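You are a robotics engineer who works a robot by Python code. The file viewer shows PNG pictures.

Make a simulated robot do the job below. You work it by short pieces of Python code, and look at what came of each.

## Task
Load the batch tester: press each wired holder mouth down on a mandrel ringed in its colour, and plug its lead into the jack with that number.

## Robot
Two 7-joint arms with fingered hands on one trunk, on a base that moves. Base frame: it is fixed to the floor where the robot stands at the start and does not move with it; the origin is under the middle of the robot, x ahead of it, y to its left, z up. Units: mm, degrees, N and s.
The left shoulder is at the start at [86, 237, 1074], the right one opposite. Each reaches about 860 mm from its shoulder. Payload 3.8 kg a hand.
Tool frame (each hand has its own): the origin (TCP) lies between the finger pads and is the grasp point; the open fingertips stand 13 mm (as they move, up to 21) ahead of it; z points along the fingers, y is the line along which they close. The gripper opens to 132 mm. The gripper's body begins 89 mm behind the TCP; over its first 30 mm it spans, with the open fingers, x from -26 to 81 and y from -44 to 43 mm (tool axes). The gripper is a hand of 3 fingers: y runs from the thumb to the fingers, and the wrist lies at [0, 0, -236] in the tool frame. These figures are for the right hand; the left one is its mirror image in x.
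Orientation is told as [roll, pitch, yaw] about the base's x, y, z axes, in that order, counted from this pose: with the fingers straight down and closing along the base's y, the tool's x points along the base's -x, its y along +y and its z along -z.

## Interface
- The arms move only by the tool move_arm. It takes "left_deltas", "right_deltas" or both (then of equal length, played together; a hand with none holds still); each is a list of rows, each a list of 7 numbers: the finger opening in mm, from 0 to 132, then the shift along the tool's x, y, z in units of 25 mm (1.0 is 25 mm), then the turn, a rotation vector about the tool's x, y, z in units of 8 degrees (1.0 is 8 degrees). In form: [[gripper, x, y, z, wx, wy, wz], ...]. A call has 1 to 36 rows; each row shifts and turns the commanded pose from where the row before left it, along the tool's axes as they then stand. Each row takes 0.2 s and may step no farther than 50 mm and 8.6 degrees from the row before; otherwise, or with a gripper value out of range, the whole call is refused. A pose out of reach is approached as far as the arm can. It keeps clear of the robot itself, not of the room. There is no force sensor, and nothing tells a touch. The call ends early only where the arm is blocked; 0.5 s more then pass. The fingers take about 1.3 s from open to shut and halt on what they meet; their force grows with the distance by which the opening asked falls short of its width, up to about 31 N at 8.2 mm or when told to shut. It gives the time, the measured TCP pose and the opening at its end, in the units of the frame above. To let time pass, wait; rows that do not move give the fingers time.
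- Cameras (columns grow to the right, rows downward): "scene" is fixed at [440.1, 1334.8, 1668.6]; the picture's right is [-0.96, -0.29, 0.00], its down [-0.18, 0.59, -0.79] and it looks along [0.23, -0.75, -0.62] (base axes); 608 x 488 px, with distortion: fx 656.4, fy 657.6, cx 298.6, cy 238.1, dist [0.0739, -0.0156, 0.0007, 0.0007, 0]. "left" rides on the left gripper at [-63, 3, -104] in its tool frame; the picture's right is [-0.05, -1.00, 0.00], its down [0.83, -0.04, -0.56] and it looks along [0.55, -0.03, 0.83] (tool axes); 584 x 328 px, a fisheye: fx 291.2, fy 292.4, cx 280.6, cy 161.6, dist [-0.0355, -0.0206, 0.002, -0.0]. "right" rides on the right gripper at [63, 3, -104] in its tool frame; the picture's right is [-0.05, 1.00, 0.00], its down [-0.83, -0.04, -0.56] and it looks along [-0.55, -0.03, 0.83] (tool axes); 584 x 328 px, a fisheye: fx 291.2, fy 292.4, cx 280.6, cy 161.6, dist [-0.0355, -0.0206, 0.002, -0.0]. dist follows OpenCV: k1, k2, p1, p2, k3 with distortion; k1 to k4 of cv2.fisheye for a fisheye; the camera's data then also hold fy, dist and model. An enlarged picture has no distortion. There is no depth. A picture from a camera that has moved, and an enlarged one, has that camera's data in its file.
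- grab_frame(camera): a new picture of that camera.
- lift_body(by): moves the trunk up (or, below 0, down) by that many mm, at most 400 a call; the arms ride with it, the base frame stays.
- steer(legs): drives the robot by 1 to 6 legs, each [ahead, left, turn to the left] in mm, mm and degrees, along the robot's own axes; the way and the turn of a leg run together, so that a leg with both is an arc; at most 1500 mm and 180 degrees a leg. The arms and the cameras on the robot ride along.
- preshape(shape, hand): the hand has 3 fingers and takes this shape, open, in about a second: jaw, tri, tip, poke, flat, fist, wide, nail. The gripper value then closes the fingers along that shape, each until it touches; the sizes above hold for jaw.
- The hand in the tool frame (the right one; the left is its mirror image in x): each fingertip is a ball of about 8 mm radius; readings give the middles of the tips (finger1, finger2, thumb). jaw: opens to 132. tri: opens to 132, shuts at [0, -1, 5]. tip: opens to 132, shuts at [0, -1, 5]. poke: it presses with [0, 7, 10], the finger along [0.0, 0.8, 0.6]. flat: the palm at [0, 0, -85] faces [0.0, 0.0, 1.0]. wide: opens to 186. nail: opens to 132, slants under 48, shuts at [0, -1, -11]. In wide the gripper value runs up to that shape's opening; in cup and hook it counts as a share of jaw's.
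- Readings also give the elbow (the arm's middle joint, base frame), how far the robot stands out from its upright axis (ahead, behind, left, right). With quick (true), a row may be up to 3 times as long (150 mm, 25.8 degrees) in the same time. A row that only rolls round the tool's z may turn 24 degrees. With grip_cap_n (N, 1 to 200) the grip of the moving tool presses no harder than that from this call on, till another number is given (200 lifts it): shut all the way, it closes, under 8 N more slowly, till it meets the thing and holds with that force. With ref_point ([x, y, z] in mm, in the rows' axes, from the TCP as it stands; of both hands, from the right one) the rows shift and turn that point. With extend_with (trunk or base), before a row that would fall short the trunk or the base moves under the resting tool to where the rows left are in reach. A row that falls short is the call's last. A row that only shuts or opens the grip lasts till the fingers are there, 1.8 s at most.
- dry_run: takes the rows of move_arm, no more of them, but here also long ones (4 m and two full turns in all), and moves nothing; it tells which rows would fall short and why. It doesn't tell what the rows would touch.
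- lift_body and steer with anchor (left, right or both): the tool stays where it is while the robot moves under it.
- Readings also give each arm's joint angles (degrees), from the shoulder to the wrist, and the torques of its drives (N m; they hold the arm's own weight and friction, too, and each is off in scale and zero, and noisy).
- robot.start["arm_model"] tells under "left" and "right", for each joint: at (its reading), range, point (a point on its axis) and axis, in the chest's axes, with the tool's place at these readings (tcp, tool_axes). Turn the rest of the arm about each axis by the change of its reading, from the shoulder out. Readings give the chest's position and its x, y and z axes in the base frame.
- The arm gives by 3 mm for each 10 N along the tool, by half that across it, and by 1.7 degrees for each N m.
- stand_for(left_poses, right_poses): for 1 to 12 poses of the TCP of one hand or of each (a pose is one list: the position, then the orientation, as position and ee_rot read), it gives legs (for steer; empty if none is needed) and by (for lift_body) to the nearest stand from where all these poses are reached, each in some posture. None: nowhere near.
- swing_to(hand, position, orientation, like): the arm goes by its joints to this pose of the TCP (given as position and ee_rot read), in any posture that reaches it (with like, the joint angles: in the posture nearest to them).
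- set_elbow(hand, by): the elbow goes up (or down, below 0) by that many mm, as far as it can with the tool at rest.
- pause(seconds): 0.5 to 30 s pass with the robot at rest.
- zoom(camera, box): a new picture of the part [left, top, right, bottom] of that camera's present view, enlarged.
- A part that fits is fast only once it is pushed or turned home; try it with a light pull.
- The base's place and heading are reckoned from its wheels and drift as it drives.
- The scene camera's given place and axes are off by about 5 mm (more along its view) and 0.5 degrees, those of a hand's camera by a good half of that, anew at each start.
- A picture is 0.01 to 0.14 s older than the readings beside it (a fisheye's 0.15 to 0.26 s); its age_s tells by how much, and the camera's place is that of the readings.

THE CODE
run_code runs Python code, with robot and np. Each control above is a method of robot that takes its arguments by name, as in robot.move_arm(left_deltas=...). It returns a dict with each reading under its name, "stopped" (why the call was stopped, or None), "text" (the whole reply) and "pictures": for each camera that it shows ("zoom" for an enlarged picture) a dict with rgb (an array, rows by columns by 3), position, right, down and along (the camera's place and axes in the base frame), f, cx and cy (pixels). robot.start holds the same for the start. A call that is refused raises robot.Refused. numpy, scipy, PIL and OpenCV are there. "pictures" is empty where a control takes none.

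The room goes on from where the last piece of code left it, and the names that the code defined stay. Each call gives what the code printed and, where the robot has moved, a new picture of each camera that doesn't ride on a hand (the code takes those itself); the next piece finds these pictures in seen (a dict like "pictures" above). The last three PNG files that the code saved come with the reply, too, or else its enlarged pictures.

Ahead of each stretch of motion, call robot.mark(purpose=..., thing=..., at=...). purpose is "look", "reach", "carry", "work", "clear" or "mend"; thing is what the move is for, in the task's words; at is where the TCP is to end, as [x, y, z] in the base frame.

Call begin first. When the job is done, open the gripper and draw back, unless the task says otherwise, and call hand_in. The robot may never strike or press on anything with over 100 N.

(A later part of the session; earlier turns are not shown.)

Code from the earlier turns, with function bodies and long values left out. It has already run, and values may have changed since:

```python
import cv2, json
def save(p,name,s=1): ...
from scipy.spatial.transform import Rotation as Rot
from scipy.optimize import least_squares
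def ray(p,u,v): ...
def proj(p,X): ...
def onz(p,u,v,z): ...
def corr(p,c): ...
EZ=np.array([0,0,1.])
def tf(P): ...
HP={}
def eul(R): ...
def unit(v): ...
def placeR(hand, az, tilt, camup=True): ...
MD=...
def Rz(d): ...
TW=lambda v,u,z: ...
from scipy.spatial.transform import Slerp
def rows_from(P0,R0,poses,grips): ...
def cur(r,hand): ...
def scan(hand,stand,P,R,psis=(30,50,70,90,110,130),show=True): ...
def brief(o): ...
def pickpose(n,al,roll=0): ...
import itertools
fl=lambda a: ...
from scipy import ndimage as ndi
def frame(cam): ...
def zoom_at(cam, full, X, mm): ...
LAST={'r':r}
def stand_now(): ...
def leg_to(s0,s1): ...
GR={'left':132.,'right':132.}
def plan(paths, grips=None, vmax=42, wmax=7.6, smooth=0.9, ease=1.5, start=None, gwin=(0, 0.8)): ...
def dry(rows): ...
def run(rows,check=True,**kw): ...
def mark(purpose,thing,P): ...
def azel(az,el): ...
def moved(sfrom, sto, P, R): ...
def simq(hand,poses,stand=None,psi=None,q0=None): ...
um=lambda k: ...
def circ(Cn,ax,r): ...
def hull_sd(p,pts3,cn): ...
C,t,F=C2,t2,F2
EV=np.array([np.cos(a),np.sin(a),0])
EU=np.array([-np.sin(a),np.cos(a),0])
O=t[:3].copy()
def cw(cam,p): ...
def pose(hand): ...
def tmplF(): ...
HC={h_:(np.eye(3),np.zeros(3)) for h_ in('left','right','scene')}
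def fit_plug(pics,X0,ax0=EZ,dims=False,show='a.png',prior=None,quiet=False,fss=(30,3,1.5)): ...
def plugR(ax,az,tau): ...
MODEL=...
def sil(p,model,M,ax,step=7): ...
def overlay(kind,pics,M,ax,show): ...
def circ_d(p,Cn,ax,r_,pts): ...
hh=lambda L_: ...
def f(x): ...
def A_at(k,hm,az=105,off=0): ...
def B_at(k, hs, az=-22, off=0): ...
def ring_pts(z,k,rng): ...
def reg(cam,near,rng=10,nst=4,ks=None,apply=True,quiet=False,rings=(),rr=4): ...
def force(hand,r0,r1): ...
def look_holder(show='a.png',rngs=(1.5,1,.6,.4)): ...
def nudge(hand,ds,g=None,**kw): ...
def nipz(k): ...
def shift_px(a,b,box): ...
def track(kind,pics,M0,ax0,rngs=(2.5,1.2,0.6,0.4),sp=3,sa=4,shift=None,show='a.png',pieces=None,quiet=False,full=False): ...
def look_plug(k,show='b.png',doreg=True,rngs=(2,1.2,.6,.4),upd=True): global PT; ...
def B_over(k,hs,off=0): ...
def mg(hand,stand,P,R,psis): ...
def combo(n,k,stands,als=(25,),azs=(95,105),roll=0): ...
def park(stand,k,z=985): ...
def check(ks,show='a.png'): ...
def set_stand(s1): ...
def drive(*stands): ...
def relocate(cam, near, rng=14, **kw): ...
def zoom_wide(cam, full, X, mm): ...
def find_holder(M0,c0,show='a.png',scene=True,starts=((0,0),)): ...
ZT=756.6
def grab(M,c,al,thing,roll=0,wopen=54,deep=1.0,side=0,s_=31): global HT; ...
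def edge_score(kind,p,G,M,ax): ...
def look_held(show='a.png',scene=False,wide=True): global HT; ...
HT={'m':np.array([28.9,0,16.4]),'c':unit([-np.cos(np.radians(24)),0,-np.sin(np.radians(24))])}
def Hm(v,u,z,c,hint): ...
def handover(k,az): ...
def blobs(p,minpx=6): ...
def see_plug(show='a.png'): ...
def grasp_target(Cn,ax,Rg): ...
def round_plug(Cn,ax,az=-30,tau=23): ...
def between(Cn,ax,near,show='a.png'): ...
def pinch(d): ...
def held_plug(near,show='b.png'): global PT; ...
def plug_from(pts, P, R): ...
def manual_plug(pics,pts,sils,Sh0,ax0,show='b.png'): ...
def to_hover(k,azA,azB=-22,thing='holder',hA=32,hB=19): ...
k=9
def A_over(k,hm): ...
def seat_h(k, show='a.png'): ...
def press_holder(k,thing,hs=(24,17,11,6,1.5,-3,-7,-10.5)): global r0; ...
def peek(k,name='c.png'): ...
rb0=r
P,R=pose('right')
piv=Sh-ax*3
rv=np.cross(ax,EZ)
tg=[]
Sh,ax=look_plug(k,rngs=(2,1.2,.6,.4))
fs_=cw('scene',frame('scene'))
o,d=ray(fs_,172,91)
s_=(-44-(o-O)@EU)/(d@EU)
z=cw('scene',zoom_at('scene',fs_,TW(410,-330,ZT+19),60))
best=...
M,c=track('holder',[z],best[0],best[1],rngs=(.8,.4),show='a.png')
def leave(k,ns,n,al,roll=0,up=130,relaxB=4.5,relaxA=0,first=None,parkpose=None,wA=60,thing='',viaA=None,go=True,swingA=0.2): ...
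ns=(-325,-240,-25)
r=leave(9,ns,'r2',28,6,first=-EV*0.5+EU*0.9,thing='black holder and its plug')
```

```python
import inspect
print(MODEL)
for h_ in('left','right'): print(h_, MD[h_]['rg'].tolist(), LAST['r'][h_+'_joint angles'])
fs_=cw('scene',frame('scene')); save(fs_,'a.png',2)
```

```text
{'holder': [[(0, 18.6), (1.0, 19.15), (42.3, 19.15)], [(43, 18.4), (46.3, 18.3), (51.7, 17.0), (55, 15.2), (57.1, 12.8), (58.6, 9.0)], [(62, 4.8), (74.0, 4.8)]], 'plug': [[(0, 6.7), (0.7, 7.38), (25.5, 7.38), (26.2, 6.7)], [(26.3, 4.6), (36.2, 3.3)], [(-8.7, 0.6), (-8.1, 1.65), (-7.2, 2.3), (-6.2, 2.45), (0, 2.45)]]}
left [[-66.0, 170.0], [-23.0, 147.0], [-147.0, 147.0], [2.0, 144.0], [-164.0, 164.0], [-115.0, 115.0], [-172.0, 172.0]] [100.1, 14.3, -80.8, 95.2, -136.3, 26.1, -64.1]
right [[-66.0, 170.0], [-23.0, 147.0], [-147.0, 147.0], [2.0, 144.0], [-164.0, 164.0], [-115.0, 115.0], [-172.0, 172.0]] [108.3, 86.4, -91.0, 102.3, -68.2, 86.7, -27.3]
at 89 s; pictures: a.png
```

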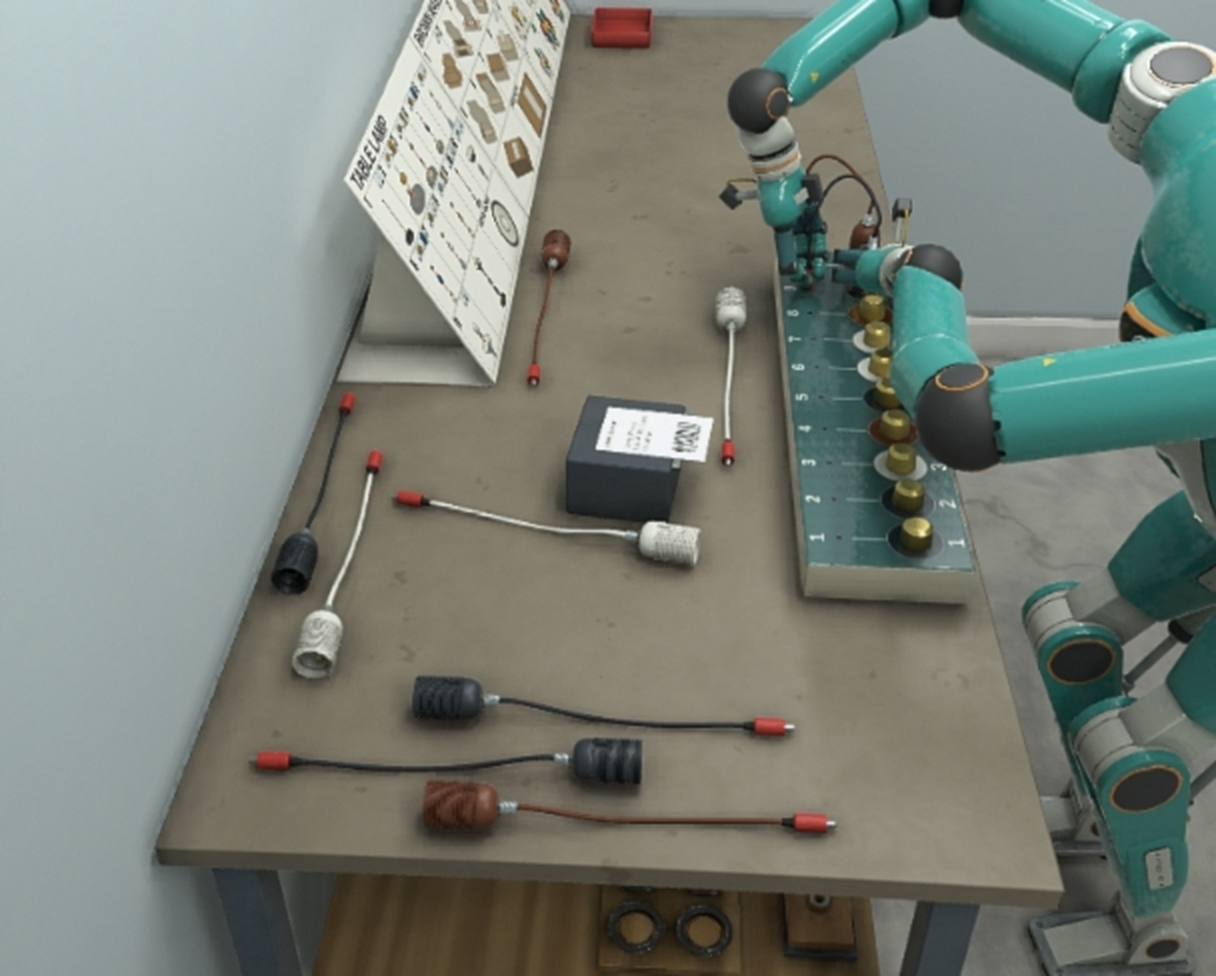

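```python
def tdir(d): return np.array([d@EV,d@EU,d[2]])
def rollpath(R0,R1,sign,fr):
    # orientations between R0 and R1: swing of the z axis by the short way, plus a roll about z of the given sign (0: shortest)
    z0,z1=R0[:,2],R1[:,2]; axs=np.cross(z0,z1); an=np.arctan2(np.linalg.norm(axs),z0@z1); axs=axs/max(np.linalg.norm(axs),1e-9)
    Rs=Rot.from_rotvec(axs*an).as_matrix()@R0; D=Rs.T@R1; ph=np.arctan2(D[1,0],D[0,0])
    if sign and np.sign(ph)!=sign: ph+=sign*2*np.pi
    return [Rot.from_rotvec(axs*an*a).as_matrix()@R0@Rot.from_rotvec([0,0,ph*b]).as_matrix() for a,b in fr],np.degrees(ph)
sn=stand_now(); print(sn); Pl,Rl=pose('left'); P,R=pose('right')
print(tf(Pl),tdir(Rl[:,2]),tdir(-Rl[:,0])); print(tf(P),tdir(R[:,2]),tdir(R[:,0]))
ns=(-325,-240,-25); Pk,Rk=pickpose('r2',28,6); pre=moved(ns,sn,Pk+EZ*130,Rk); print(tf(pre[0]),tdir(pre[1][:,2]),tdir(-pre[1][:,0]))
print(brief(scan('left',ns,Pk,Rk)))
for sg in (1,-1):
    Rs,ph=rollpath(Rl,pre[1],sg,[(0.25,0.12),(0.6,0.5)]); print(sg,ph,[tdir(-x[:,0]) for x in Rs])
```

```text
(np.float64(-376.8268841972809), np.float64(80.77681143192768), np.float64(5.522694136593291))
[  -1.8 -210.1  840.3] [ 0.1 -0.9 -0.4] [-0.1 -0.5  0.9]
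[  77.2 -206.3  830.1] [-0.3  0.  -0.9] [ 0.9 -0.4 -0.3]
[306.2 362.6 911.2] [ 0.3 -0.4 -0.9] [-0.4  0.8 -0.5]
30:27[59,-128,87,34] 50:35[59,-111,79,39] 70:46[60,-95,68,42] 90:56[60,-78,58,42] 110:54[60,-58,48,37] 130:29[60,-34,40,26]
1 161.3273138516478 [array([-0.4, -0.6,  0.7]), array([-1. , -0.3, -0.1])]
-1 -198.6726861483522 [array([ 0.4, -0.5,  0.8]), array([1. , 0.3, 0.1])]
at 89 s; pictures: none, as the robot has not moved
```

```python
def leave(k,ns,n,al,roll=0,up=130,relaxB=4.5,relaxA=0,first=None,parkpose=None,wA=56,thing='',viaA=None,go=True,sign=0,mid=None,psi=90,fr=((0.2,0.08),(0.62,0.52))):
    sn=stand_now(); P,R=pose('right'); Pl,Rl=pose('left'); gB=GR['right']; first=np.zeros(3) if first is None else first
    rows={'right':[[gB]+fl(R.T@first/25)+[0,0,0],[gB]+fl(R.T@EZ*relaxB/25)+[0,0,0],[22.,0,0,0,0,0,0],[36.,0,0,0,0,0,0]],
          'left':[[0.]+fl(Rl.T@EZ*relaxA/25)+[0,0,0],[0.,0,0,0,0,0,0],[44.,0,0,0,0,0,0],[52.,0,0,0,0,0,0]]}
    if not first.any() and not relaxA: rows={h_:v[1:] for h_,v in rows.items()}
    g0=dict(GR); GR.update(left=52.,right=36.)
    if n: Pk,Rk=pickpose(n,al,roll); pre=moved(ns,sn,Pk+EZ*up,Rk)
    else: pre=viaA
    Bp=parkpose or (TW(150,um(k)+10,1000),placeR('right',-32,18,False))
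    Rs,ph=rollpath(Rl,pre[1],sign,fr); P2=Pl-Rl[:,2]*110+EU*50+EZ*35; Pm=(P2+pre[0])/2+EZ*25 if mid is None else mid
    Wl=[(Pl-Rl[:,2]*55,Rl),(P2,Rs[0]),(Pm,Rs[1]),pre]
    Wr=[(P+azel(-15,0)*28+EZ*25,R),(P+azel(-15,0)*60+EZ*80,R),Bp,Bp]
    rows2,poses=plan({'left':Wl,'right':Wr},{'left':wA,'right':42}); GR.update(g0)
    print('pre',tf(pre[0]),'roll',round(ph),len(rows2['left'])); S_=simq('left',poses['left'],psi=psi)
    for s_,p_ in list(zip(S_,poses['left']))[::4]+[(S_[-1],poses['left'][-1])]: print(s_,np.round(tf(p_[0])))
    rows={h_:rows[h_]+rows2[h_] for h_ in rows}
    if not go: return rows,poses
    mark('clear',thing,pre[0]); return run(rows)
rows,poses=leave(9,ns,'r2',28,6,first=-EV*0.5+EU*0.9,thing='black holder and its plug at station 9',sign=-1,go=False)
print(len(rows['left']),dry(rows))
def sweep(s0,s1,hand,P,R,n=8):
    # where the tool passes while the base drives an arc from s0 to s1
    leg=np.array(leg_to(s0,s1)); out=[]
    for f_ in np.linspace(0,1,n+1):
        th=np.radians(leg[2]*f_); V=np.eye(2) if abs(th)<1e-4 else np.array([[np.sin(th),-(1-np.cos(th))],[1-np.cos(th),np.sin(th)]])/th
        d=Rz(s0[2])[:2,:2]@V@(leg[:2]*f_); s_=(s0[0]+d[0],s0[1]+d[1],s0[2]+leg[2]*f_); out.append(np.r_[s_,tf(moved(s0,s_,P,R)[0])])
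    return np.round(np.array(out))
print(sweep(sn,ns,'left',*poses['left'][-1])); print(sweep(sn,ns,'right',*poses['right'][-1])[:,3:])
```

```text
pre [306.2 362.6 911.2] roll -199 30
[ 106.   18.  -87.  101. -147.   25.  -46.    1.    5.  303. 1011.] [  -3. -198.  847.]
[ 108.   41.  -76.  127. -128.   39.  -39.    1.   -4.  425. 1063.] [ -6. -64. 919.]
[ 106.   54.  -71.  128. -114.   42.  -25.    1.  -33.  489. 1078.] [ 44.  13. 931.]
[ 105.   63.  -67.  121.  -96.   46.  -15.    1.  -61.  528. 1091.] [ 98.  86. 937.]
[ 105.   67.  -66.  110.  -81.   53.   -6.    1.  -77.  546. 1101.] [152. 158. 941.]
[ 103.   70.  -65.  101.  -79.   55.   13.    1.  -88.  557. 1099.] [203. 225. 932.]
[ 104.   69.  -67.   87.  -77.   60.   31.    1.  -83.  552. 1099.] [253. 292. 922.]
[ 107.   63.  -69.   66.  -74.   68.   45.    1.  -60.  526. 1100.] [302. 357. 912.]
[ 107.   62.  -70.   63.  -73.   68.   46.    1.  -57.  523. 1100.] [306. 363. 911.]
34 True
[[-377.   81.    6.  306.  363.  911.]
 [-361.   43.    2.  339.  279.  911.]
 [-348.    4.   -2.  366.  193.  911.]
 [-337.  -36.   -6.  388.  105.  911.]
 [-329.  -76.  -10.  404.   16.  911.]
 [-324. -117.  -14.  413.  -74.  911.]
 [-322. -158.  -17.  417. -164.  911.]
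 [-322. -199.  -21.  415. -254.  911.]
 [-325. -240.  -25.  406. -344.  911.]]
[[ 150. -200. 1000.]
 [ 146. -272. 1000.]
 [ 137. -344. 1000.]
 [ 123. -416. 1000.]
 [ 105. -486. 1000.]
 [  82. -554. 1000.]
 [  54. -622. 1000.]
 [  22. -687. 1000.]
 [ -14. -749. 1000.]]
at 89 s; pictures: scene
```

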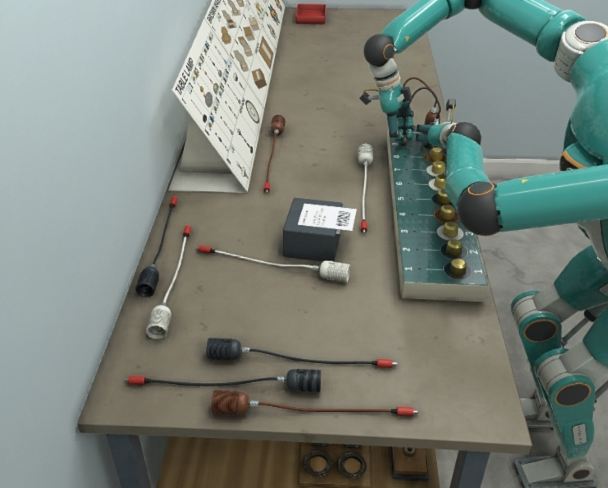

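```python
r=leave(9,ns,'r2',28,6,first=-EV*0.5+EU*0.9,thing='black holder and its plug at station 9',sign=-1)
check([9,10])
```

```text
pre [306.2 362.6 911.2] roll -199 30
[ 106.   18.  -87.  101. -147.   25.  -46.    1.    5.  303. 1011.] [  -3. -198.  847.]
[ 108.   41.  -76.  127. -128.   39.  -39.    1.   -4.  425. 1063.] [ -6. -64. 919.]
[ 106.   54.  -71.  128. -114.   42.  -25.    1.  -33.  489. 1078.] [ 44.  13. 931.]
[ 105.   63.  -67.  121.  -96.   46.  -15.    1.  -61.  528. 1091.] [ 98.  86. 937.]
[ 105.   67.  -66.  110.  -81.   53.   -6.    1.  -77.  546. 1101.] [152. 158. 941.]
[ 103.   70.  -65.  101.  -79.   55.   13.    1.  -88.  557. 1099.] [203. 225. 932.]
[ 104.   69.  -67.   87.  -77.   60.   31.    1.  -83.  552. 1099.] [253. 292. 922.]
[ 107.   63.  -69.   66.  -74.   68.   45.    1.  -60.  526. 1100.] [302. 357. 912.]
[ 107.   62.  -70.   63.  -73.   68.   46.    1.  -57.  523. 1100.] [306. 363. 911.]
rows 34
t 97.5 stopped None stand [-376.9   80.8    5.5] trunk [-379.0, 103.0]
  left [308.1 363.1 911.2] w 55.2 q [105.  57. -63.  57. -78.  72.  44.] swivel 84 elbow [ -45.  503. 1088.]
  right [ 149.  -198.8  997.9] w 40.5 q [122.  83. -84.  80. -58. 105. -25.] swivel 97 elbow [ -59. -366. 1179.]
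at 98 s; pictures: scene, a.png
```

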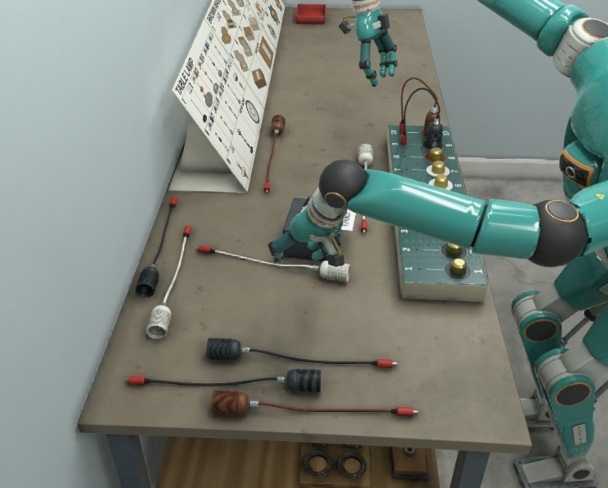

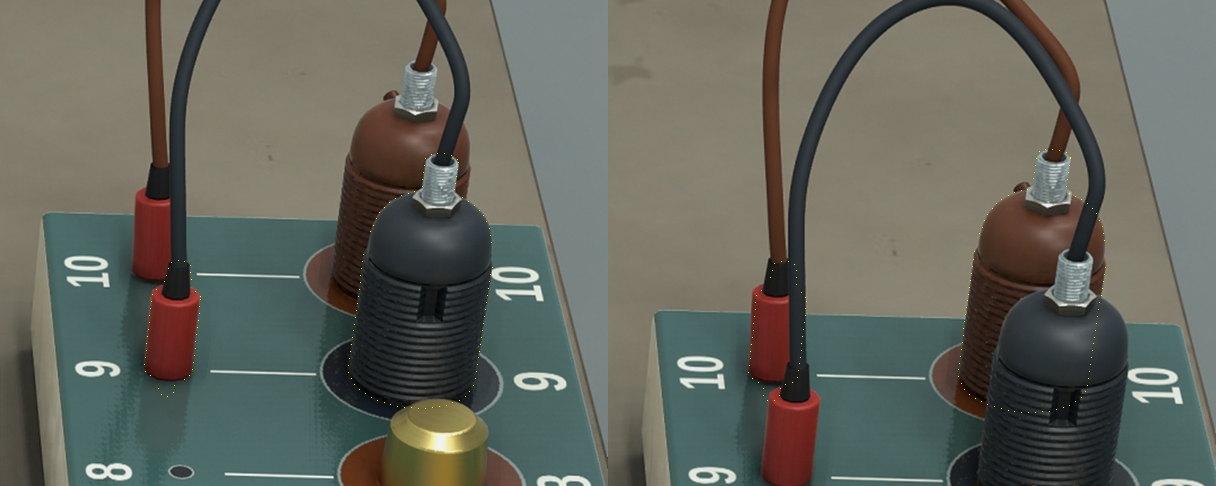

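```python
Pk,Rk=pickpose('r2',28,6)
mark('reach','brown holder for station 8',Pk+EZ*130)
r=drive(ns)
B,N,Pp=HP['r2']; c0=unit((N-B)*[1,1,0])
save(np.vstack([frame('left')['rgb'],frame('right')['rgb']]),'b.png')
```

```text
legs [[ 106.7 -311.1  -30.5]]
by wheels [-329.  -234.5  -26.4]
t 100.7 stopped None stand [-325. -240.  -25.] trunk [-379.0, 102.0]
  left [ 410.  -350.7  911.4] w 55.2 q [105.  57. -63.  57. -78.  72.  44.] swivel 84 elbow [ 178.  -48. 1092.]
  right [ -14.4 -756.4  997.1] w 40.5 q [122.  83. -84.  80. -58. 105. -25.] swivel 97 elbow [-274. -792. 1182.]
at 101 s; pictures: scene, b.png
```

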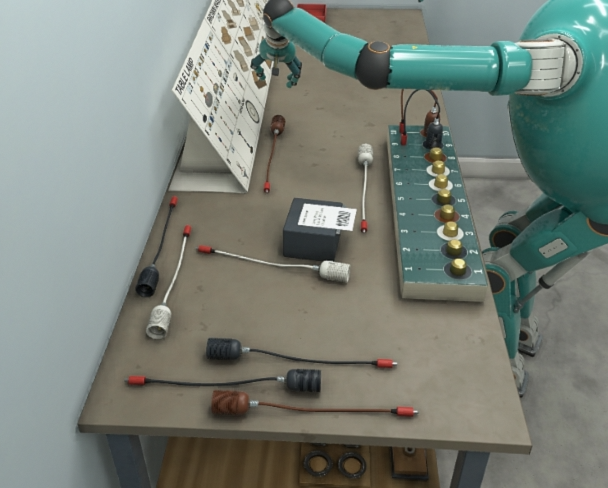

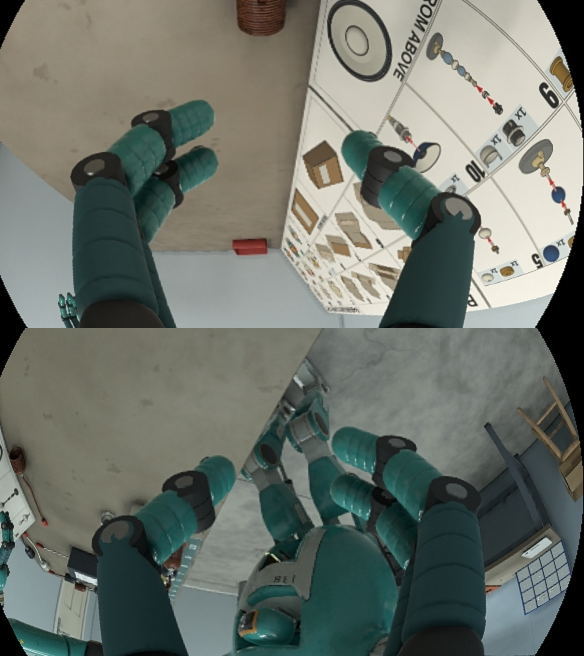

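```python
fl_=cw('left',frame('left')); print(proj(fl_,N-c0*74),proj(fl_,N-c0*40))
M,c=find_holder(N-c0*74,c0,starts=((0,0),(0,-2.5),(0,2.5),(0,-5),(0,5),(4,0),(-4,0),(4,4),(-4,4),(4,-4),(-4,-4)))
print(tf(N-c0*74))
```

```text
[255.4  18.6] [254.9 -18.1]
holder base [ 411.3 -382.6  775.1] tilt v,u deg [ 1.1 57.3] n [111, 22] good 88 view shifts [-0.   0.   0.5  0.5]
  axis az 88.9 el -0.5 grip point [ 411.9 -351.7  774.9] table+19.2 = 775.8
[ 406.6 -376.5  777.6]
at 101 s; pictures: a.png
```

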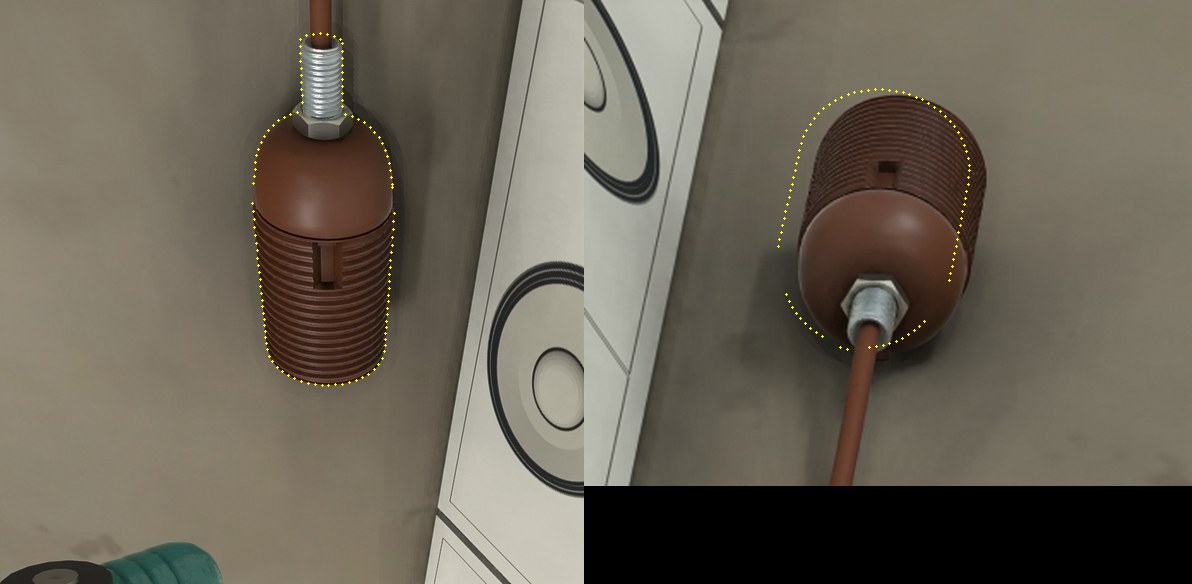

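```python
r=grab(M,c,28,'brown holder for station 8',roll=6,wopen=51,s_=28.5)
M,c=look_held()
```

```text
rows 8
t 103.8 stopped None stand [-324.9 -239.6  -25. ] trunk [-379.0, 102.0]
  left [ 409.3 -350.7  780.4] w 35.1 q [ 94.  51. -64.  53. -80.  61.  38.] swivel 86 elbow [ 174.  -56. 1025.]
  right [ -14.5 -752.5  996.6] w 40.5 q [122.  83. -84.  80. -58. 105. -25.] swivel 97 elbow [-274. -792. 1182.]
  err [-1.7  1.3  2.4] [[-12.0, 25.3, 5.0], [11.8, 25.7, 5.0], [0.0, -27.1, 3.8]]
holder base [ 416.2 -380.4  772.4] tilt v,u deg [-7.2 56.6] n [76] good 36 view shifts [-0. -0.]
  in tool [21.8 -6.6 21.7] [-0.813, 0.135, -0.566] [0.95, 1.11, 1.05, 1.06, 0.89, 0.87, 0.82]
at 104 s; pictures: scene, a.png
```

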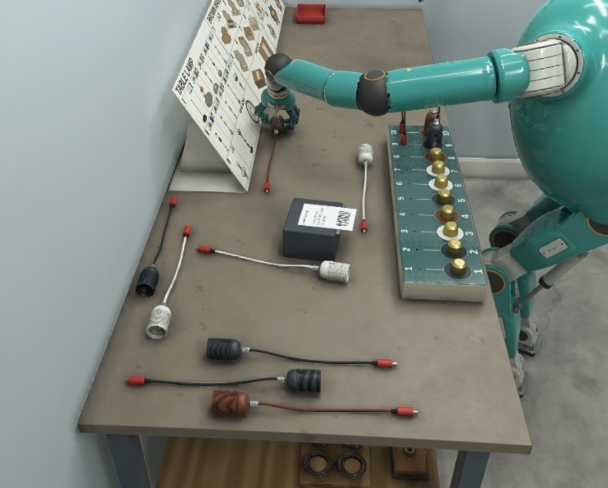

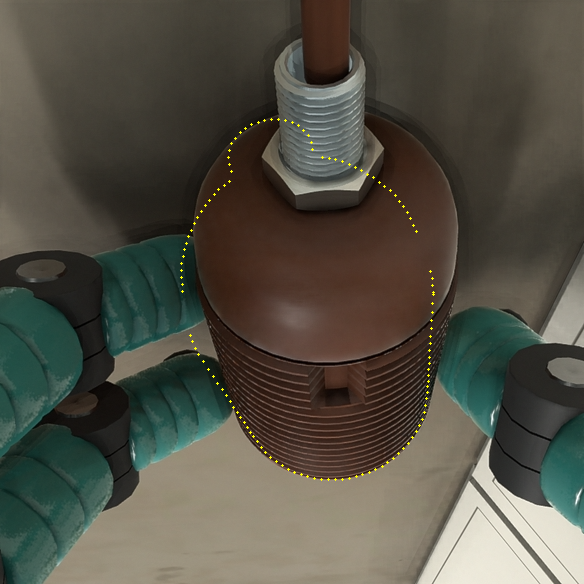

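```python
from scipy.optimize import minimize
def look_held2(m0=None,c0t=None,show='a.png',scene=False,al=None,s_=28.5):
    # global search with the holder's axis kept midway between the pads
    global HT
    P,R=pose('left'); c0t=unit(HT['c']*[1,0,1]) if c0t is None else unit(c0t); m0=np.array([0,-0.5,5.])-c0t*s_ if m0 is None else m0
    pics=[cw('left',zoom_at('left',cw('left',frame('left')),P+R@(m0+c0t*36),46))]
    if scene: pics.append(cw('scene',zoom_at('scene',cw('scene',frame('scene')),P+R@(m0+c0t*30),55)))
    G=ndi.gaussian_filter(np.sqrt(pics[0]['rgb'].astype(float)+4),(2,2,0)); e1=np.cross([0,1,0],c0t); sh=[0.05,scene][:len(pics)]; cands=[]
    for ds,a_,ra,rb in itertools.product((-4,-2,0,2,4),(-3,0,3),(-12,-8,-4,0,4,8,12),(-3,0,3)):
        c=unit(c0t+e1*np.radians(ra)+np.array([0,1,0])*np.radians(rb)); m=m0+c0t*(s_+ds)+e1*a_-c*s_
        cands.append((edge_score('holder',pics[0],G,P+R@m,R@c),P+R@m,R@c))
    cands.sort(key=lambda x:-x[0]); res_=[track('holder',pics,M,c,rngs=(1.6,1,.6,.4),shift=sh,show=None,quiet=True,full=True) for _,M,c in cands[:8]]
    sc_=[edge_score('holder',pics[0],G,x[0],x[1]) for x in res_]; best=res_[int(np.argmax(sc_))]; M,c=track('holder',pics,best[0],best[1],rngs=(.6,.4),shift=sh,show=show)
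    HT={'m':R.T@(M-P),'c':R.T@c}; print('  in tool',HT['m'],np.round(HT['c'],3).tolist(),np.round(sc_,2).tolist()); return M,c
M,c=look_held2(c0t=np.array([-np.cos(np.radians(28)),0,-np.sin(np.radians(28))]))
```

```text
holder base [ 410.2 -374.9  771.1] tilt v,u deg [ 2. 57.] n [64] good 31 view shifts [0. 0.]
  in tool [16.8 -0.4 19.7] [-0.833, -0.024, -0.553] [0.76, 0.91, 0.86, 0.78, 0.79, 0.74, 0.71, 0.81]
at 104 s; pictures: a.png
```

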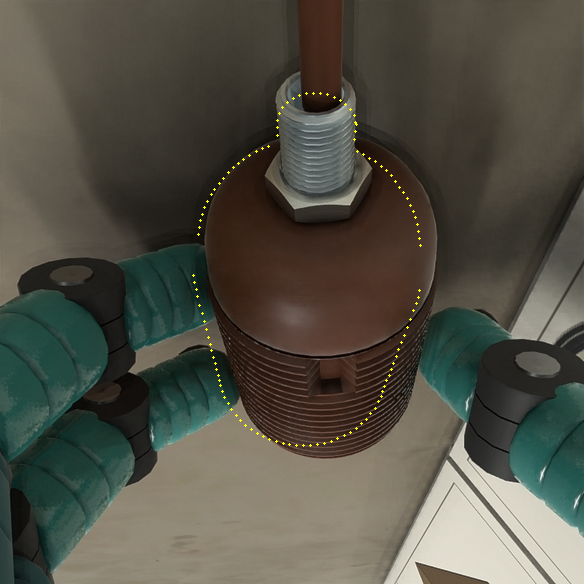

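```python
P,R=pose('left'); c0t=np.array([-np.cos(np.radians(28)),0,-np.sin(np.radians(28))]); m0=np.array([0,-0.5,5.])-c0t*28.5
pz=cw('left',zoom_at('left',cw('left',frame('left')),P+R@(m0+c0t*36),46))
def manual_holder(p,sils,M0,c0):
    e1=unit(np.cross(c0,[0.3,0.9,0.2])); e2=np.cross(c0,e1); un=lambda x:(M0+x[:3],unit(c0+e1*x[3]/30+e2*x[4]/30))
    def f(x):
        M,c=un(x); return np.concatenate([hull_sd(p,np.vstack([circ(M+c*s_,c,rr) for s_,rr in MODEL['holder'][pc]]),np.array(L_,float)) for pc,L_ in sils]+[x*0.05])
    so=least_squares(f,np.zeros(5)+0.01); print(np.round(so.fun,1)); return un(so.x)
M,c=manual_holder(pz,[(2,[(276,105),(356,105),(316,70),(290,79),(344,80)]),(1,[(215,200),(235,168),(270,143),(370,145),(405,172),(428,205)]),(0,[(210,300),(240,400),(260,432),(290,452),(325,458),(360,452),(395,425),(412,390),(436,290)])],P+R@m0,R@c0t)
print(R.T@(M-P),R.T@c)
M,c=track('holder',[pz],M,c,rngs=(1,.6,.4),show='a.png'); print(R.T@(M-P),np.round(R.T@c,3).tolist())
```

```text
[-0.2  0.4  1.5 -0.7 -0.6 -0.3  0.4  1.5 -0.8 -2.4  0.  -0.6  0.9 -0.5 -0.2 -0.5  0.5 -0.4  1.3  0.9  0.2  0.5 -0.  -0.1  0.1]
[16.9 -5.6 14.9] [-0.9  0.  -0.5]
holder base [ 415.1 -371.8  776.1] tilt v,u deg [-1.8 57.3] n [125] good 89 view shifts [-0. -0.]
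[16.1 -5.7 14.2] [-0.87, 0.052, -0.491]
at 104 s; pictures: a.png
```

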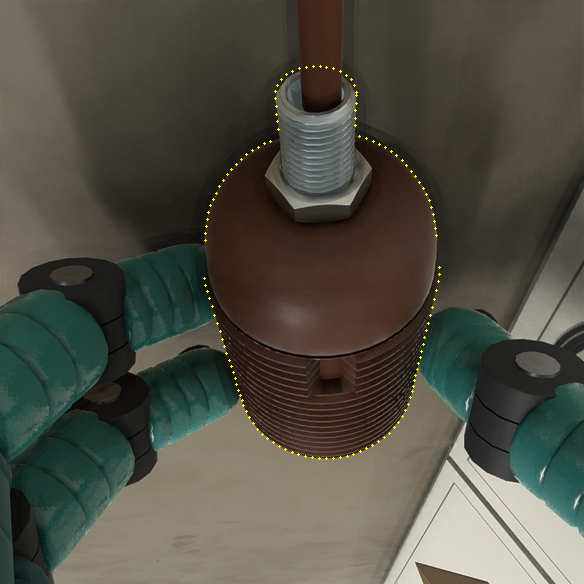

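```python
g=robot.grab_frame(camera='left'); print(g.keys()); print(g['text'][:1500])
p=g['pictures']['left']; P0,R0=cur(LAST['r'],'left'); print(R0.T@(p['position']-P0),R0.T@p['along'],R0.T@p['right'])
P,R=pose('left'); q=cw('left',p); print(R.T@(q['position']-P),np.round(R.T@q['along'],3).tolist(),np.round(R.T@q['right'],3).tolist())
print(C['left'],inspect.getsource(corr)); print(HC['left'])
im=pz['rgb'].copy()
for tp in LAST['r']['left_fingertips']:
    u,v=proj(pz,P+R@np.array(tp)); d=np.linalg.norm(P+R@np.array(tp)-pz['position']); cv2.circle(im,(int(u),int(v)),int(pz['f']*8/d),(255,255,0),1)
save(im,'a.png')
```

```text
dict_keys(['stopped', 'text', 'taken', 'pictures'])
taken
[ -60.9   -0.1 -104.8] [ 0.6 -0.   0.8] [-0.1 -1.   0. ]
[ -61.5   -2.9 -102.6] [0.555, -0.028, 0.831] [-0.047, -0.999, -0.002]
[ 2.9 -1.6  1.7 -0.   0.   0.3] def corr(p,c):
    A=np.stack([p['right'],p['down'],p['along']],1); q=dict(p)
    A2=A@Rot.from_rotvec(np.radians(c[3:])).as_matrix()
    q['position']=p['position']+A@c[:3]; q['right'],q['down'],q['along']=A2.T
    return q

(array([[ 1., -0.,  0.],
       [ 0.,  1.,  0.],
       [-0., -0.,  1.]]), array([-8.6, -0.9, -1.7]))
at 104 s; pictures: a.png
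```

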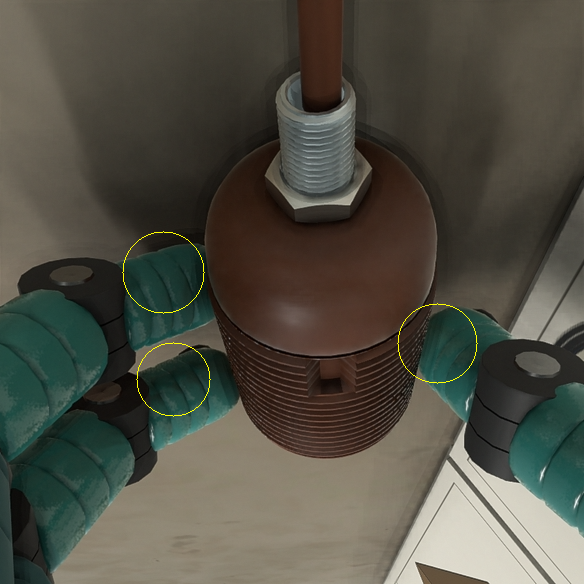

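```python
CT={}
for h_ in('left','right'):
    P0,R0=cur(robot.start,h_); p=robot.start['pictures'][h_]; A=np.stack([p['right'],p['down'],p['along']],1); CT[h_]=(R0.T@(p['position']-P0),R0.T@A); print(np.round(CT[h_][0],2).tolist(),np.round(CT[h_][1],3).tolist())
def live(hand):
    p=frame(hand); A=np.stack([p['right'],p['down'],p['along']],1); R=A@CT[hand][1].T; U,_,Vt=np.linalg.svd(R); R=U@Vt
    return p['position']-R@CT[hand][0],R
for h_ in('left','right'):
    P1,R1=live(h_); P0,R0=cur(LAST['r'],h_); print(h_,tdir(P1-P0),np.degrees(Rot.from_matrix(R1@R0.T).as_rotvec()))
fs_=cw('scene',frame('scene')); zs=cw('scene',zoom_at('scene',fs_,N-c0*38,55))
overlay('holder',[zs],N-c0*74,c0,'a.png')
print({k:v for k,v in LAST['r'].items() if k not in('pictures','text')})
```

```text
[-63.31, 5.29, -104.6] [[-0.051, 0.831, 0.554], [-0.999, -0.041, -0.03], [-0.002, -0.555, 0.832]]
[63.32, 3.69, -104.11] [[-0.051, -0.832, -0.552], [0.999, -0.043, -0.028], [-0.001, -0.552, 0.834]]
left [ 4.9 -2.1  1.9] [-0.   0.1 -0.1]
right [1.6 0.9 0.2] [ 0.   0.2 -0.1]
{'stopped': None, 'time': 103.8, 'left_position': [963.3, -194.8, 782.3], 'left_ee_rot': [-6.9, 28.0, 98.7], 'left_gripper_width': 35.1, 'left_shape': 'jaw', 'left_fingertips': [[-12.0, 25.3, 5.0], [11.8, 25.7, 5.0], [0.0, -27.1, 3.8]], 'left_joint angles': [93.7, 51.2, -63.6, 52.8, -79.9, 61.0, 37.5], 'left_joint torques': [12.02, 4.88, 3.72, -0.13, -0.61, -0.3, 0.06], 'left_elbow': [658.3, 46.3, 1025.0], 'right_position': [642.4, -680.6, 997.2], 'right_ee_rot': [0.0, -18.2, 131.3], 'right_gripper_width': 40.5, 'right_shape': 'jaw', 'right_fingertips': [[12.1, 28.3, 5.8], [-11.5, 29.0, 5.0], [0.4, -30.3, 3.6]], 'right_joint angles': [122.5, 82.7, -84.0, 79.9, -58.3, 104.9, -24.9], 'right_joint torques': [7.54, 1.49, 5.73, -3.13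, 0.15, 0.16, -0.14], 'right_elbow': [398.5, -775.4, 1182.5], "left joints allow a turn about the tool's z of": [210.0, -140.0], 'trunk travel left (down, up)': [-379.0, 102.0], 'robot x, y, heading': [217.7, -251.4, -11.2], 'stands out': [774.0, 280.0, 444.0, 547.0], 'chest position': [256.8, -262.1, 1078.1], 'chest axes': [[0.8792, -0.1768, -0.4424], [0.1972, 0.9804, 0.0002], [0.4336, -0.0874, 0.8968]]}
at 104 s; pictures: a.png
```

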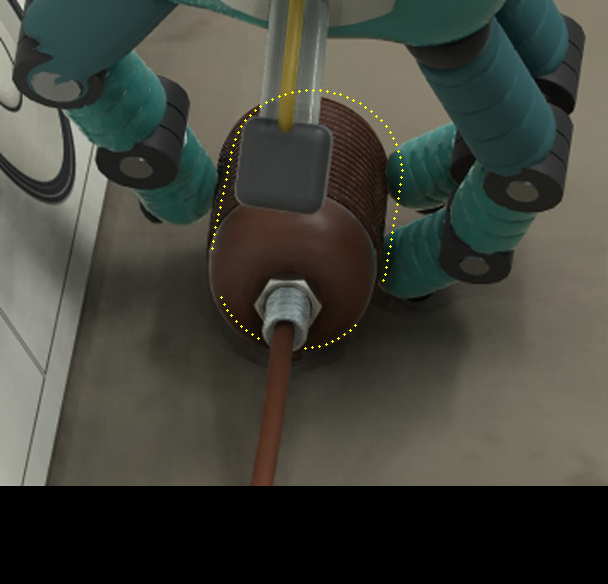

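```python
p=frame('left'); print({k:v for k,v in p.items() if k not in('rgb',)})
P,R=pose('left'); cW=unit((R@np.array([-0.87,0.03,-0.49]))*[1,1,0]); d=cW*12-EZ*2
mark('mend','brown holder for station 8',P+d)
r=run({'left':[[46.,0,0,0,0,0,0],[46.]+fl(R.T@d*0.6/25)+[0,0,0],[46.]+fl(R.T@d*0.4/25)+[0,0,0],[0.,0,0,0,0,0,0]]},check=False)
print(r['left_fingertips'])
HT={'m':np.array([25.,-1,18.5]),'c':unit([-0.87,0.0,-0.49])}
M,c=look_held()
P1,R1=live('left'); P0,R0=cur(LAST['r'],'left'); print(R0.T@(P1-P0))
```

```text
{'position': array([935.4, -95.2, 845.6]), 'right': array([1. , 0.2, 0.1]), 'down': array([ 0. , -0.5,  0.9]), 'along': array([ 0.3, -0.8, -0.5]), 'f': 291.2, 'cx': 280.6, 'cy': 161.6, 'fy': 292.4, 'dist': array([-0., -0.,  0., -0.]), 'model': 'fisheye', 'age_s': 0.246}
rows 4
t 106.2 stopped None stand [-324.9 -239.6  -25. ] trunk [-379.0, 102.0]
  left [ 408.7 -340.5  780.8] w 35.1 q [ 93.  53. -63.  55. -80.  61.  37.] swivel 86 elbow [ 172.  -47. 1025.]
  right [ -14.6 -752.5  996.6] w 40.5 q [122.  83. -84.  80. -58. 105. -25.] swivel 97 elbow [-274. -792. 1182.]
[[-12.3, 25.8, 5.0], [11.8, 25.7, 5.0], [0.4, -26.2, 4.6]]
holder base [ 412.1 -371.   775.5] tilt v,u deg [-0.2 57.3] n [119] good 93 view shifts [-0. -0.]
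  in tool [24.  -3.4 19.4] [-0.871, 0.021, -0.49] [1.69, 1.63, 1.44, 1.69, 1.31, 1.7, 1.12]
[ 1.2 -2.8 -0.2]
at 106 s; pictures: scene, a.png
```

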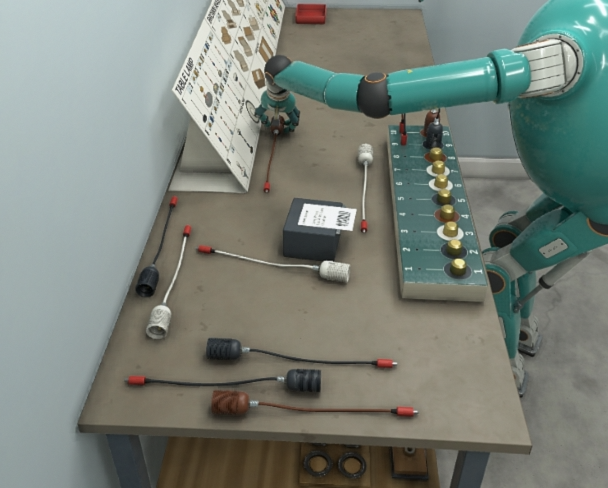

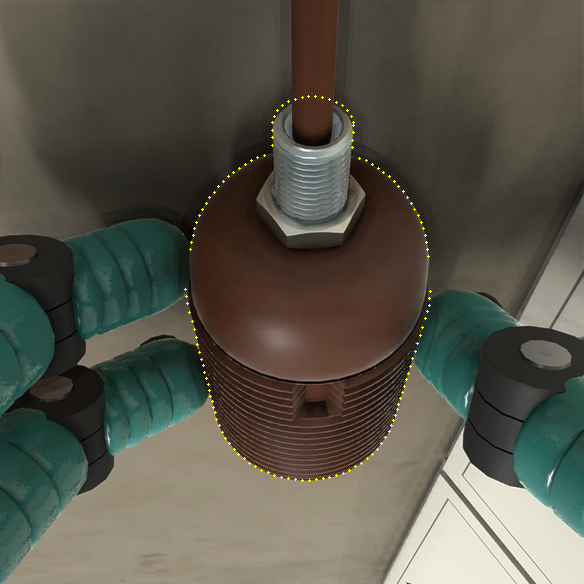

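```python
for h_,sx in(('left',-63.),('right',63.)): CT[h_]=(np.array([sx,3.,-104.2]),CT[h_][1])
def showq(hand,poses,psi=None,step=4,stand=None):
    S_=simq(hand,poses,psi=psi,stand=stand); idx=list(range(0,len(poses),step))+[len(poses)-1]
    for i in idx: print(i,S_[i].astype(int).tolist(),np.round(tf(poses[i][0])).astype(int).tolist())
k=8; sn=stand_now(); ps=(-420,um(k)+170,15)
Hf=Hm(100,um(k)+170,985,EZ,azel(105,0)); fin=moved(ps,sn,*Hf); print(tf(fin[0]))
P,R=pose('left')
W=[(P+EZ*75-EV*12,R),Hm(305,-400,960,azel(58,10),EZ),Hm(190,-480,1000,azel(2,35),unit(EZ+azel(80,0)*0.7)),Hm(115,-545,992,azel(-35,66),azel(68,10)),fin]
rows,poses=plan({'left':W},{'left':0}); showq('left',poses['left']); print(dry(rows))
print(sweep(sn,ps,'left',*fin)); print(sweep(sn,ps,'right',*pose('right'))[:,3:])
```

```text
[  78.2 -570.5 1015.5]
0 [93, 57, -62, 61, -81, 61, 42, 1, 172, -22, 1027] [406, -341, 794]
4 [108, 58, -66, 64, -74, 80, 35, 1, 177, -41, 1099] [354, -359, 918]
8 [116, 56, -67, 68, -72, 88, 19, 1, 174, -67, 1135] [300, -391, 979]
12 [116, 59, -65, 82, -75, 79, 2, 1, 173, -51, 1137] [264, -426, 996]
16 [115, 59, -63, 91, -78, 70, -18, 1, 173, -46, 1137] [227, -461, 1013]
20 [113, 59, -63, 95, -73, 59, -46, 1, 175, -44, 1126] [191, -494, 1019]
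24 [111, 56, -64, 91, -59, 53, -84, 1, 177, -62, 1111] [156, -525, 1019]
28 [111, 50, -66, 89, -52, 50, -115, 1, 177, -89, 1101] [113, -555, 1018]
31 [109, 50, -65, 99, -64, 40, -118, 1, 177, -87, 1093] [78, -570, 1016]
True
[[-325. -240.  -25.   78. -570. 1016.]
 [-327. -204.  -20.  104. -499. 1016.]
 [-331. -169.  -15.  123. -425. 1016.]
 [-339. -135.  -10.  136. -350. 1016.]
 [-350. -101.   -5.  142. -274. 1016.]
 [-363.  -69.    0.  142. -198. 1016.]
 [-379.  -38.    5.  135. -123. 1016.]
 [-398.   -8.   10.  121.  -48. 1016.]
 [-420.   20.   15.  101.   26. 1016.]]
[[ -15. -753.  997.]
 [  27. -688.  997.]
 [  63. -621.  997.]
 [  94. -550.  997.]
 [ 117. -477.  997.]
 [ 135. -403.  997.]
 [ 146. -327.  997.]
 [ 150. -250.  997.]
 [ 147. -173.  997.]]
at 106 s; pictures: scene
```

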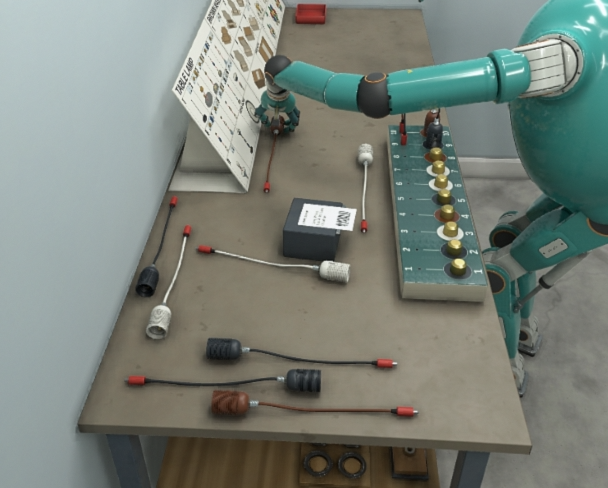

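```python
mark('carry','brown holder for station 8',fin[0]); r=run(rows)
fs_=cw('scene',frame('scene')); P,R=pose('left'); z=zoom_at('scene',fs_,P-EZ*30,170); save(z,'a.png')
```

```text
rows 32
t 113.1 stopped None stand [-324.9 -239.6  -25. ] trunk [-379.0, 102.0]
  left [  79.9 -569.9 1009.5] w 32.2 q [  94.   39.  -43.   96.  -82.   58. -114.] swivel 63 elbow [ 163. -117. 1012.]
  right [ -13.4 -752.6  996.4] w 40.5 q [122.  83. -84.  80. -58. 105. -25.] swivel 97 elbow [-276. -794. 1181.]
at 114 s; pictures: scene, a.png
```

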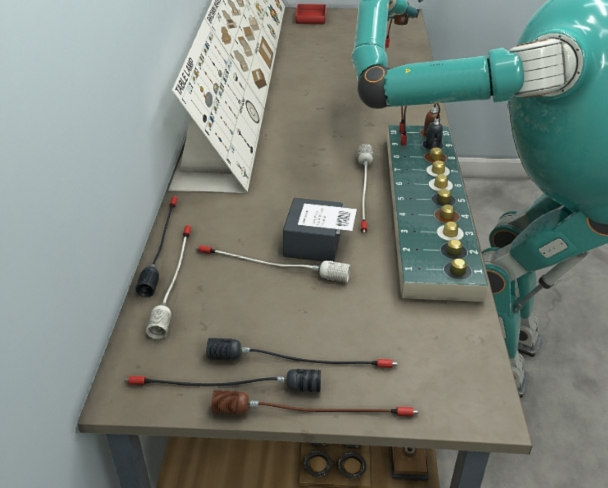

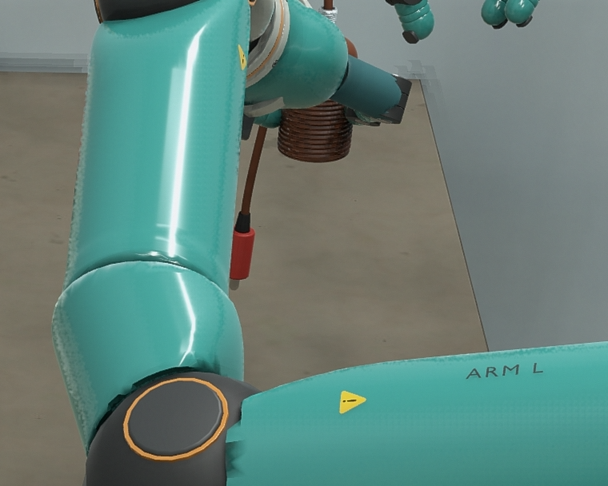

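```python
print(r['left_fingertips']); M,c=look_held(); print(np.degrees([c@EV,c@EU]))
```

```text
[[-11.5, 22.6, 4.9], [12.4, 22.7, 3.8], [-0.3, -22.9, 3.2]]
holder base [  78.5 -574.4  978.6] tilt v,u deg [-0.3  1. ] n [122] good 100 view shifts [ 0. -0.]
  in tool [24.6 -0.  19.3] [-0.862, 0.01, -0.506] [1.91, 1.91, 1.91, 1.65, 1.91, 1.91, 1.91]
[-0.3  1. ]
at 114 s; pictures: a.png
```

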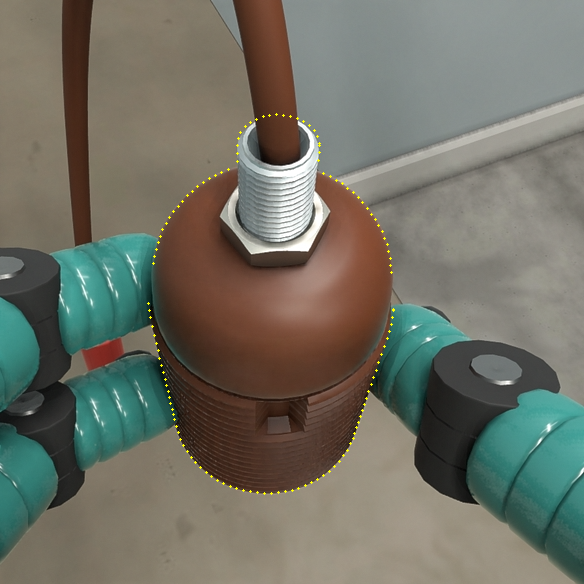

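```python
mark('carry','brown holder for station 8',Hf[0]); r=drive(ps)
def refresh():
    # take the tool poses from the hand cameras' own data (the arm may settle after a reading)
    r=dict(LAST['r'])
    for h_ in('left','right'):
        P1,R1=live(h_); d=P1-np.array(r[h_+'_position']); r[h_+'_position']=P1.tolist(); r[h_+'_ee_rot']=eul(R1).tolist(); print('  settle',h_,tdir(d))
    LAST['r']=r
```

```text
legs [[-119.8  255.5   40. ]]
by wheels [-417.6   15.8   15.8]
t 117.3 stopped None stand [-420.   20.   15.] trunk [-381.0, 101.0]
  left [  99.4   36.4 1007.9] w 32.1 q [  94.   39.  -43.   96.  -82.   58. -114.] swivel 63 elbow [-129.  435. 1010.]
  right [ 146.8 -162.8  997.4] w 40.5 q [122.  83. -84.  80. -58. 105. -25.] swivel 97 elbow [ -27. -365. 1182.]
at 118 s; pictures: scene
```

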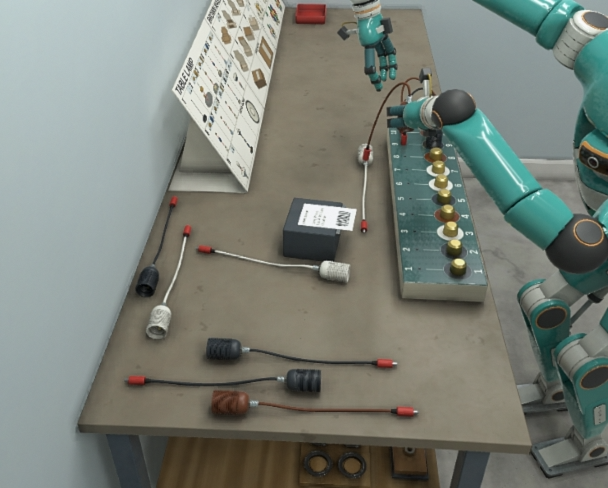

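```python
refresh()
ok=relocate('right',um(k)); 
reg('right',um(k),rng=5)
save(np.vstack([frame('left')['rgb'],frame('right')['rgb']]),'b.png')
Cn,ax=see_plug()
```

```text
settle left [1.4 0.2 1.5]
  settle right [ 0.1 -0.4 -0. ]
right marks J8 N8 F8 F9 J7 N7 F7 F10 rings [] shift(v,u,z) [ -5.  -14.1  -0.3] total rot [-0.23, 0.03, -1.02] rms 0.07
  stand [-419.7   20.9   13.7]
right marks J8 N8 F8 F9 J7 N7 F7 F10 rings [] shift(v,u,z) [ 0.  -0.3 -0.5] total rot [-0.18, 0.07, 0.27] rms 0.06
plug base [174.6 -31.5 871.4] tilt v,u deg [-5.2  1.4] n [75, 78] good 129 view shifts [-0.  -0.   0.7  0. ]
  cost 0.6 plug centre [173.4 -31.2 884.5] from mouth [ 70.4 -52.5 -94.1] az -37
at 118 s; pictures: b.png, a.png
```

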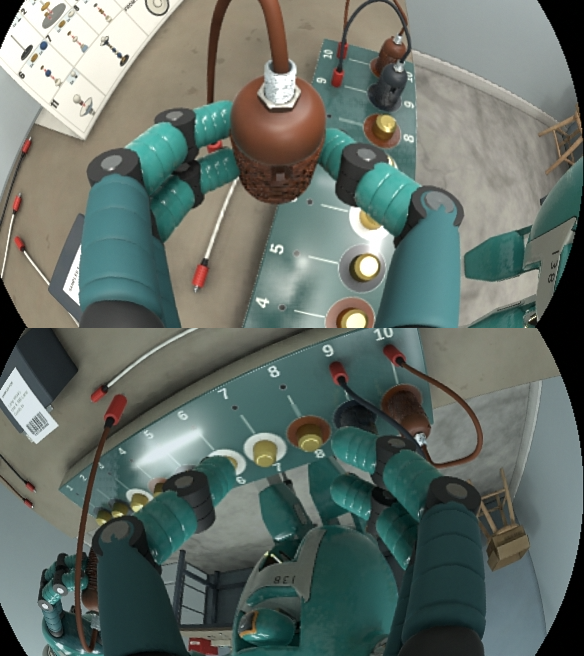

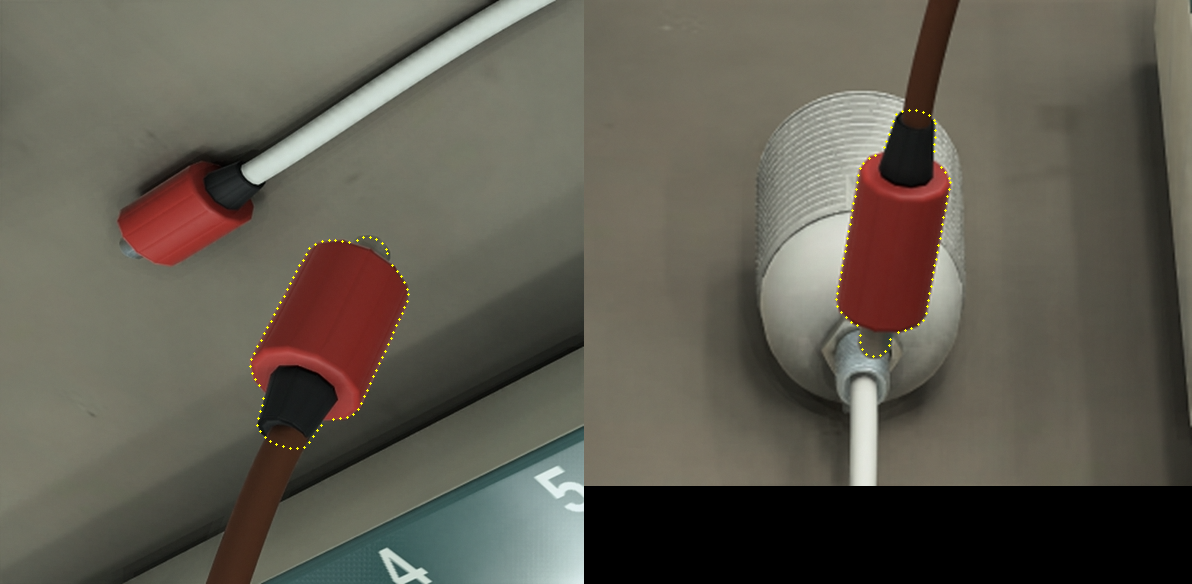

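```python
SG=17.8
r=round_plug(Cn,ax,az=-30,tau=24)
```

```text
rows 9
t 121.1 stopped None stand [-419.8   21.    13.7] trunk [-381.0, 101.0]
  left [  99.8   25.3 1007.8] w 32.1 q [  94.   39.  -43.   96.  -82.   58. -114.] swivel 63 elbow [-121.  428. 1014.]
  right [175.7 -29.8 893.7] w 39.4 q [115.  63. -86.  73. -60.  88. -12.] swivel 102 elbow [  23. -279. 1138.]
at 121 s; pictures: scene
```

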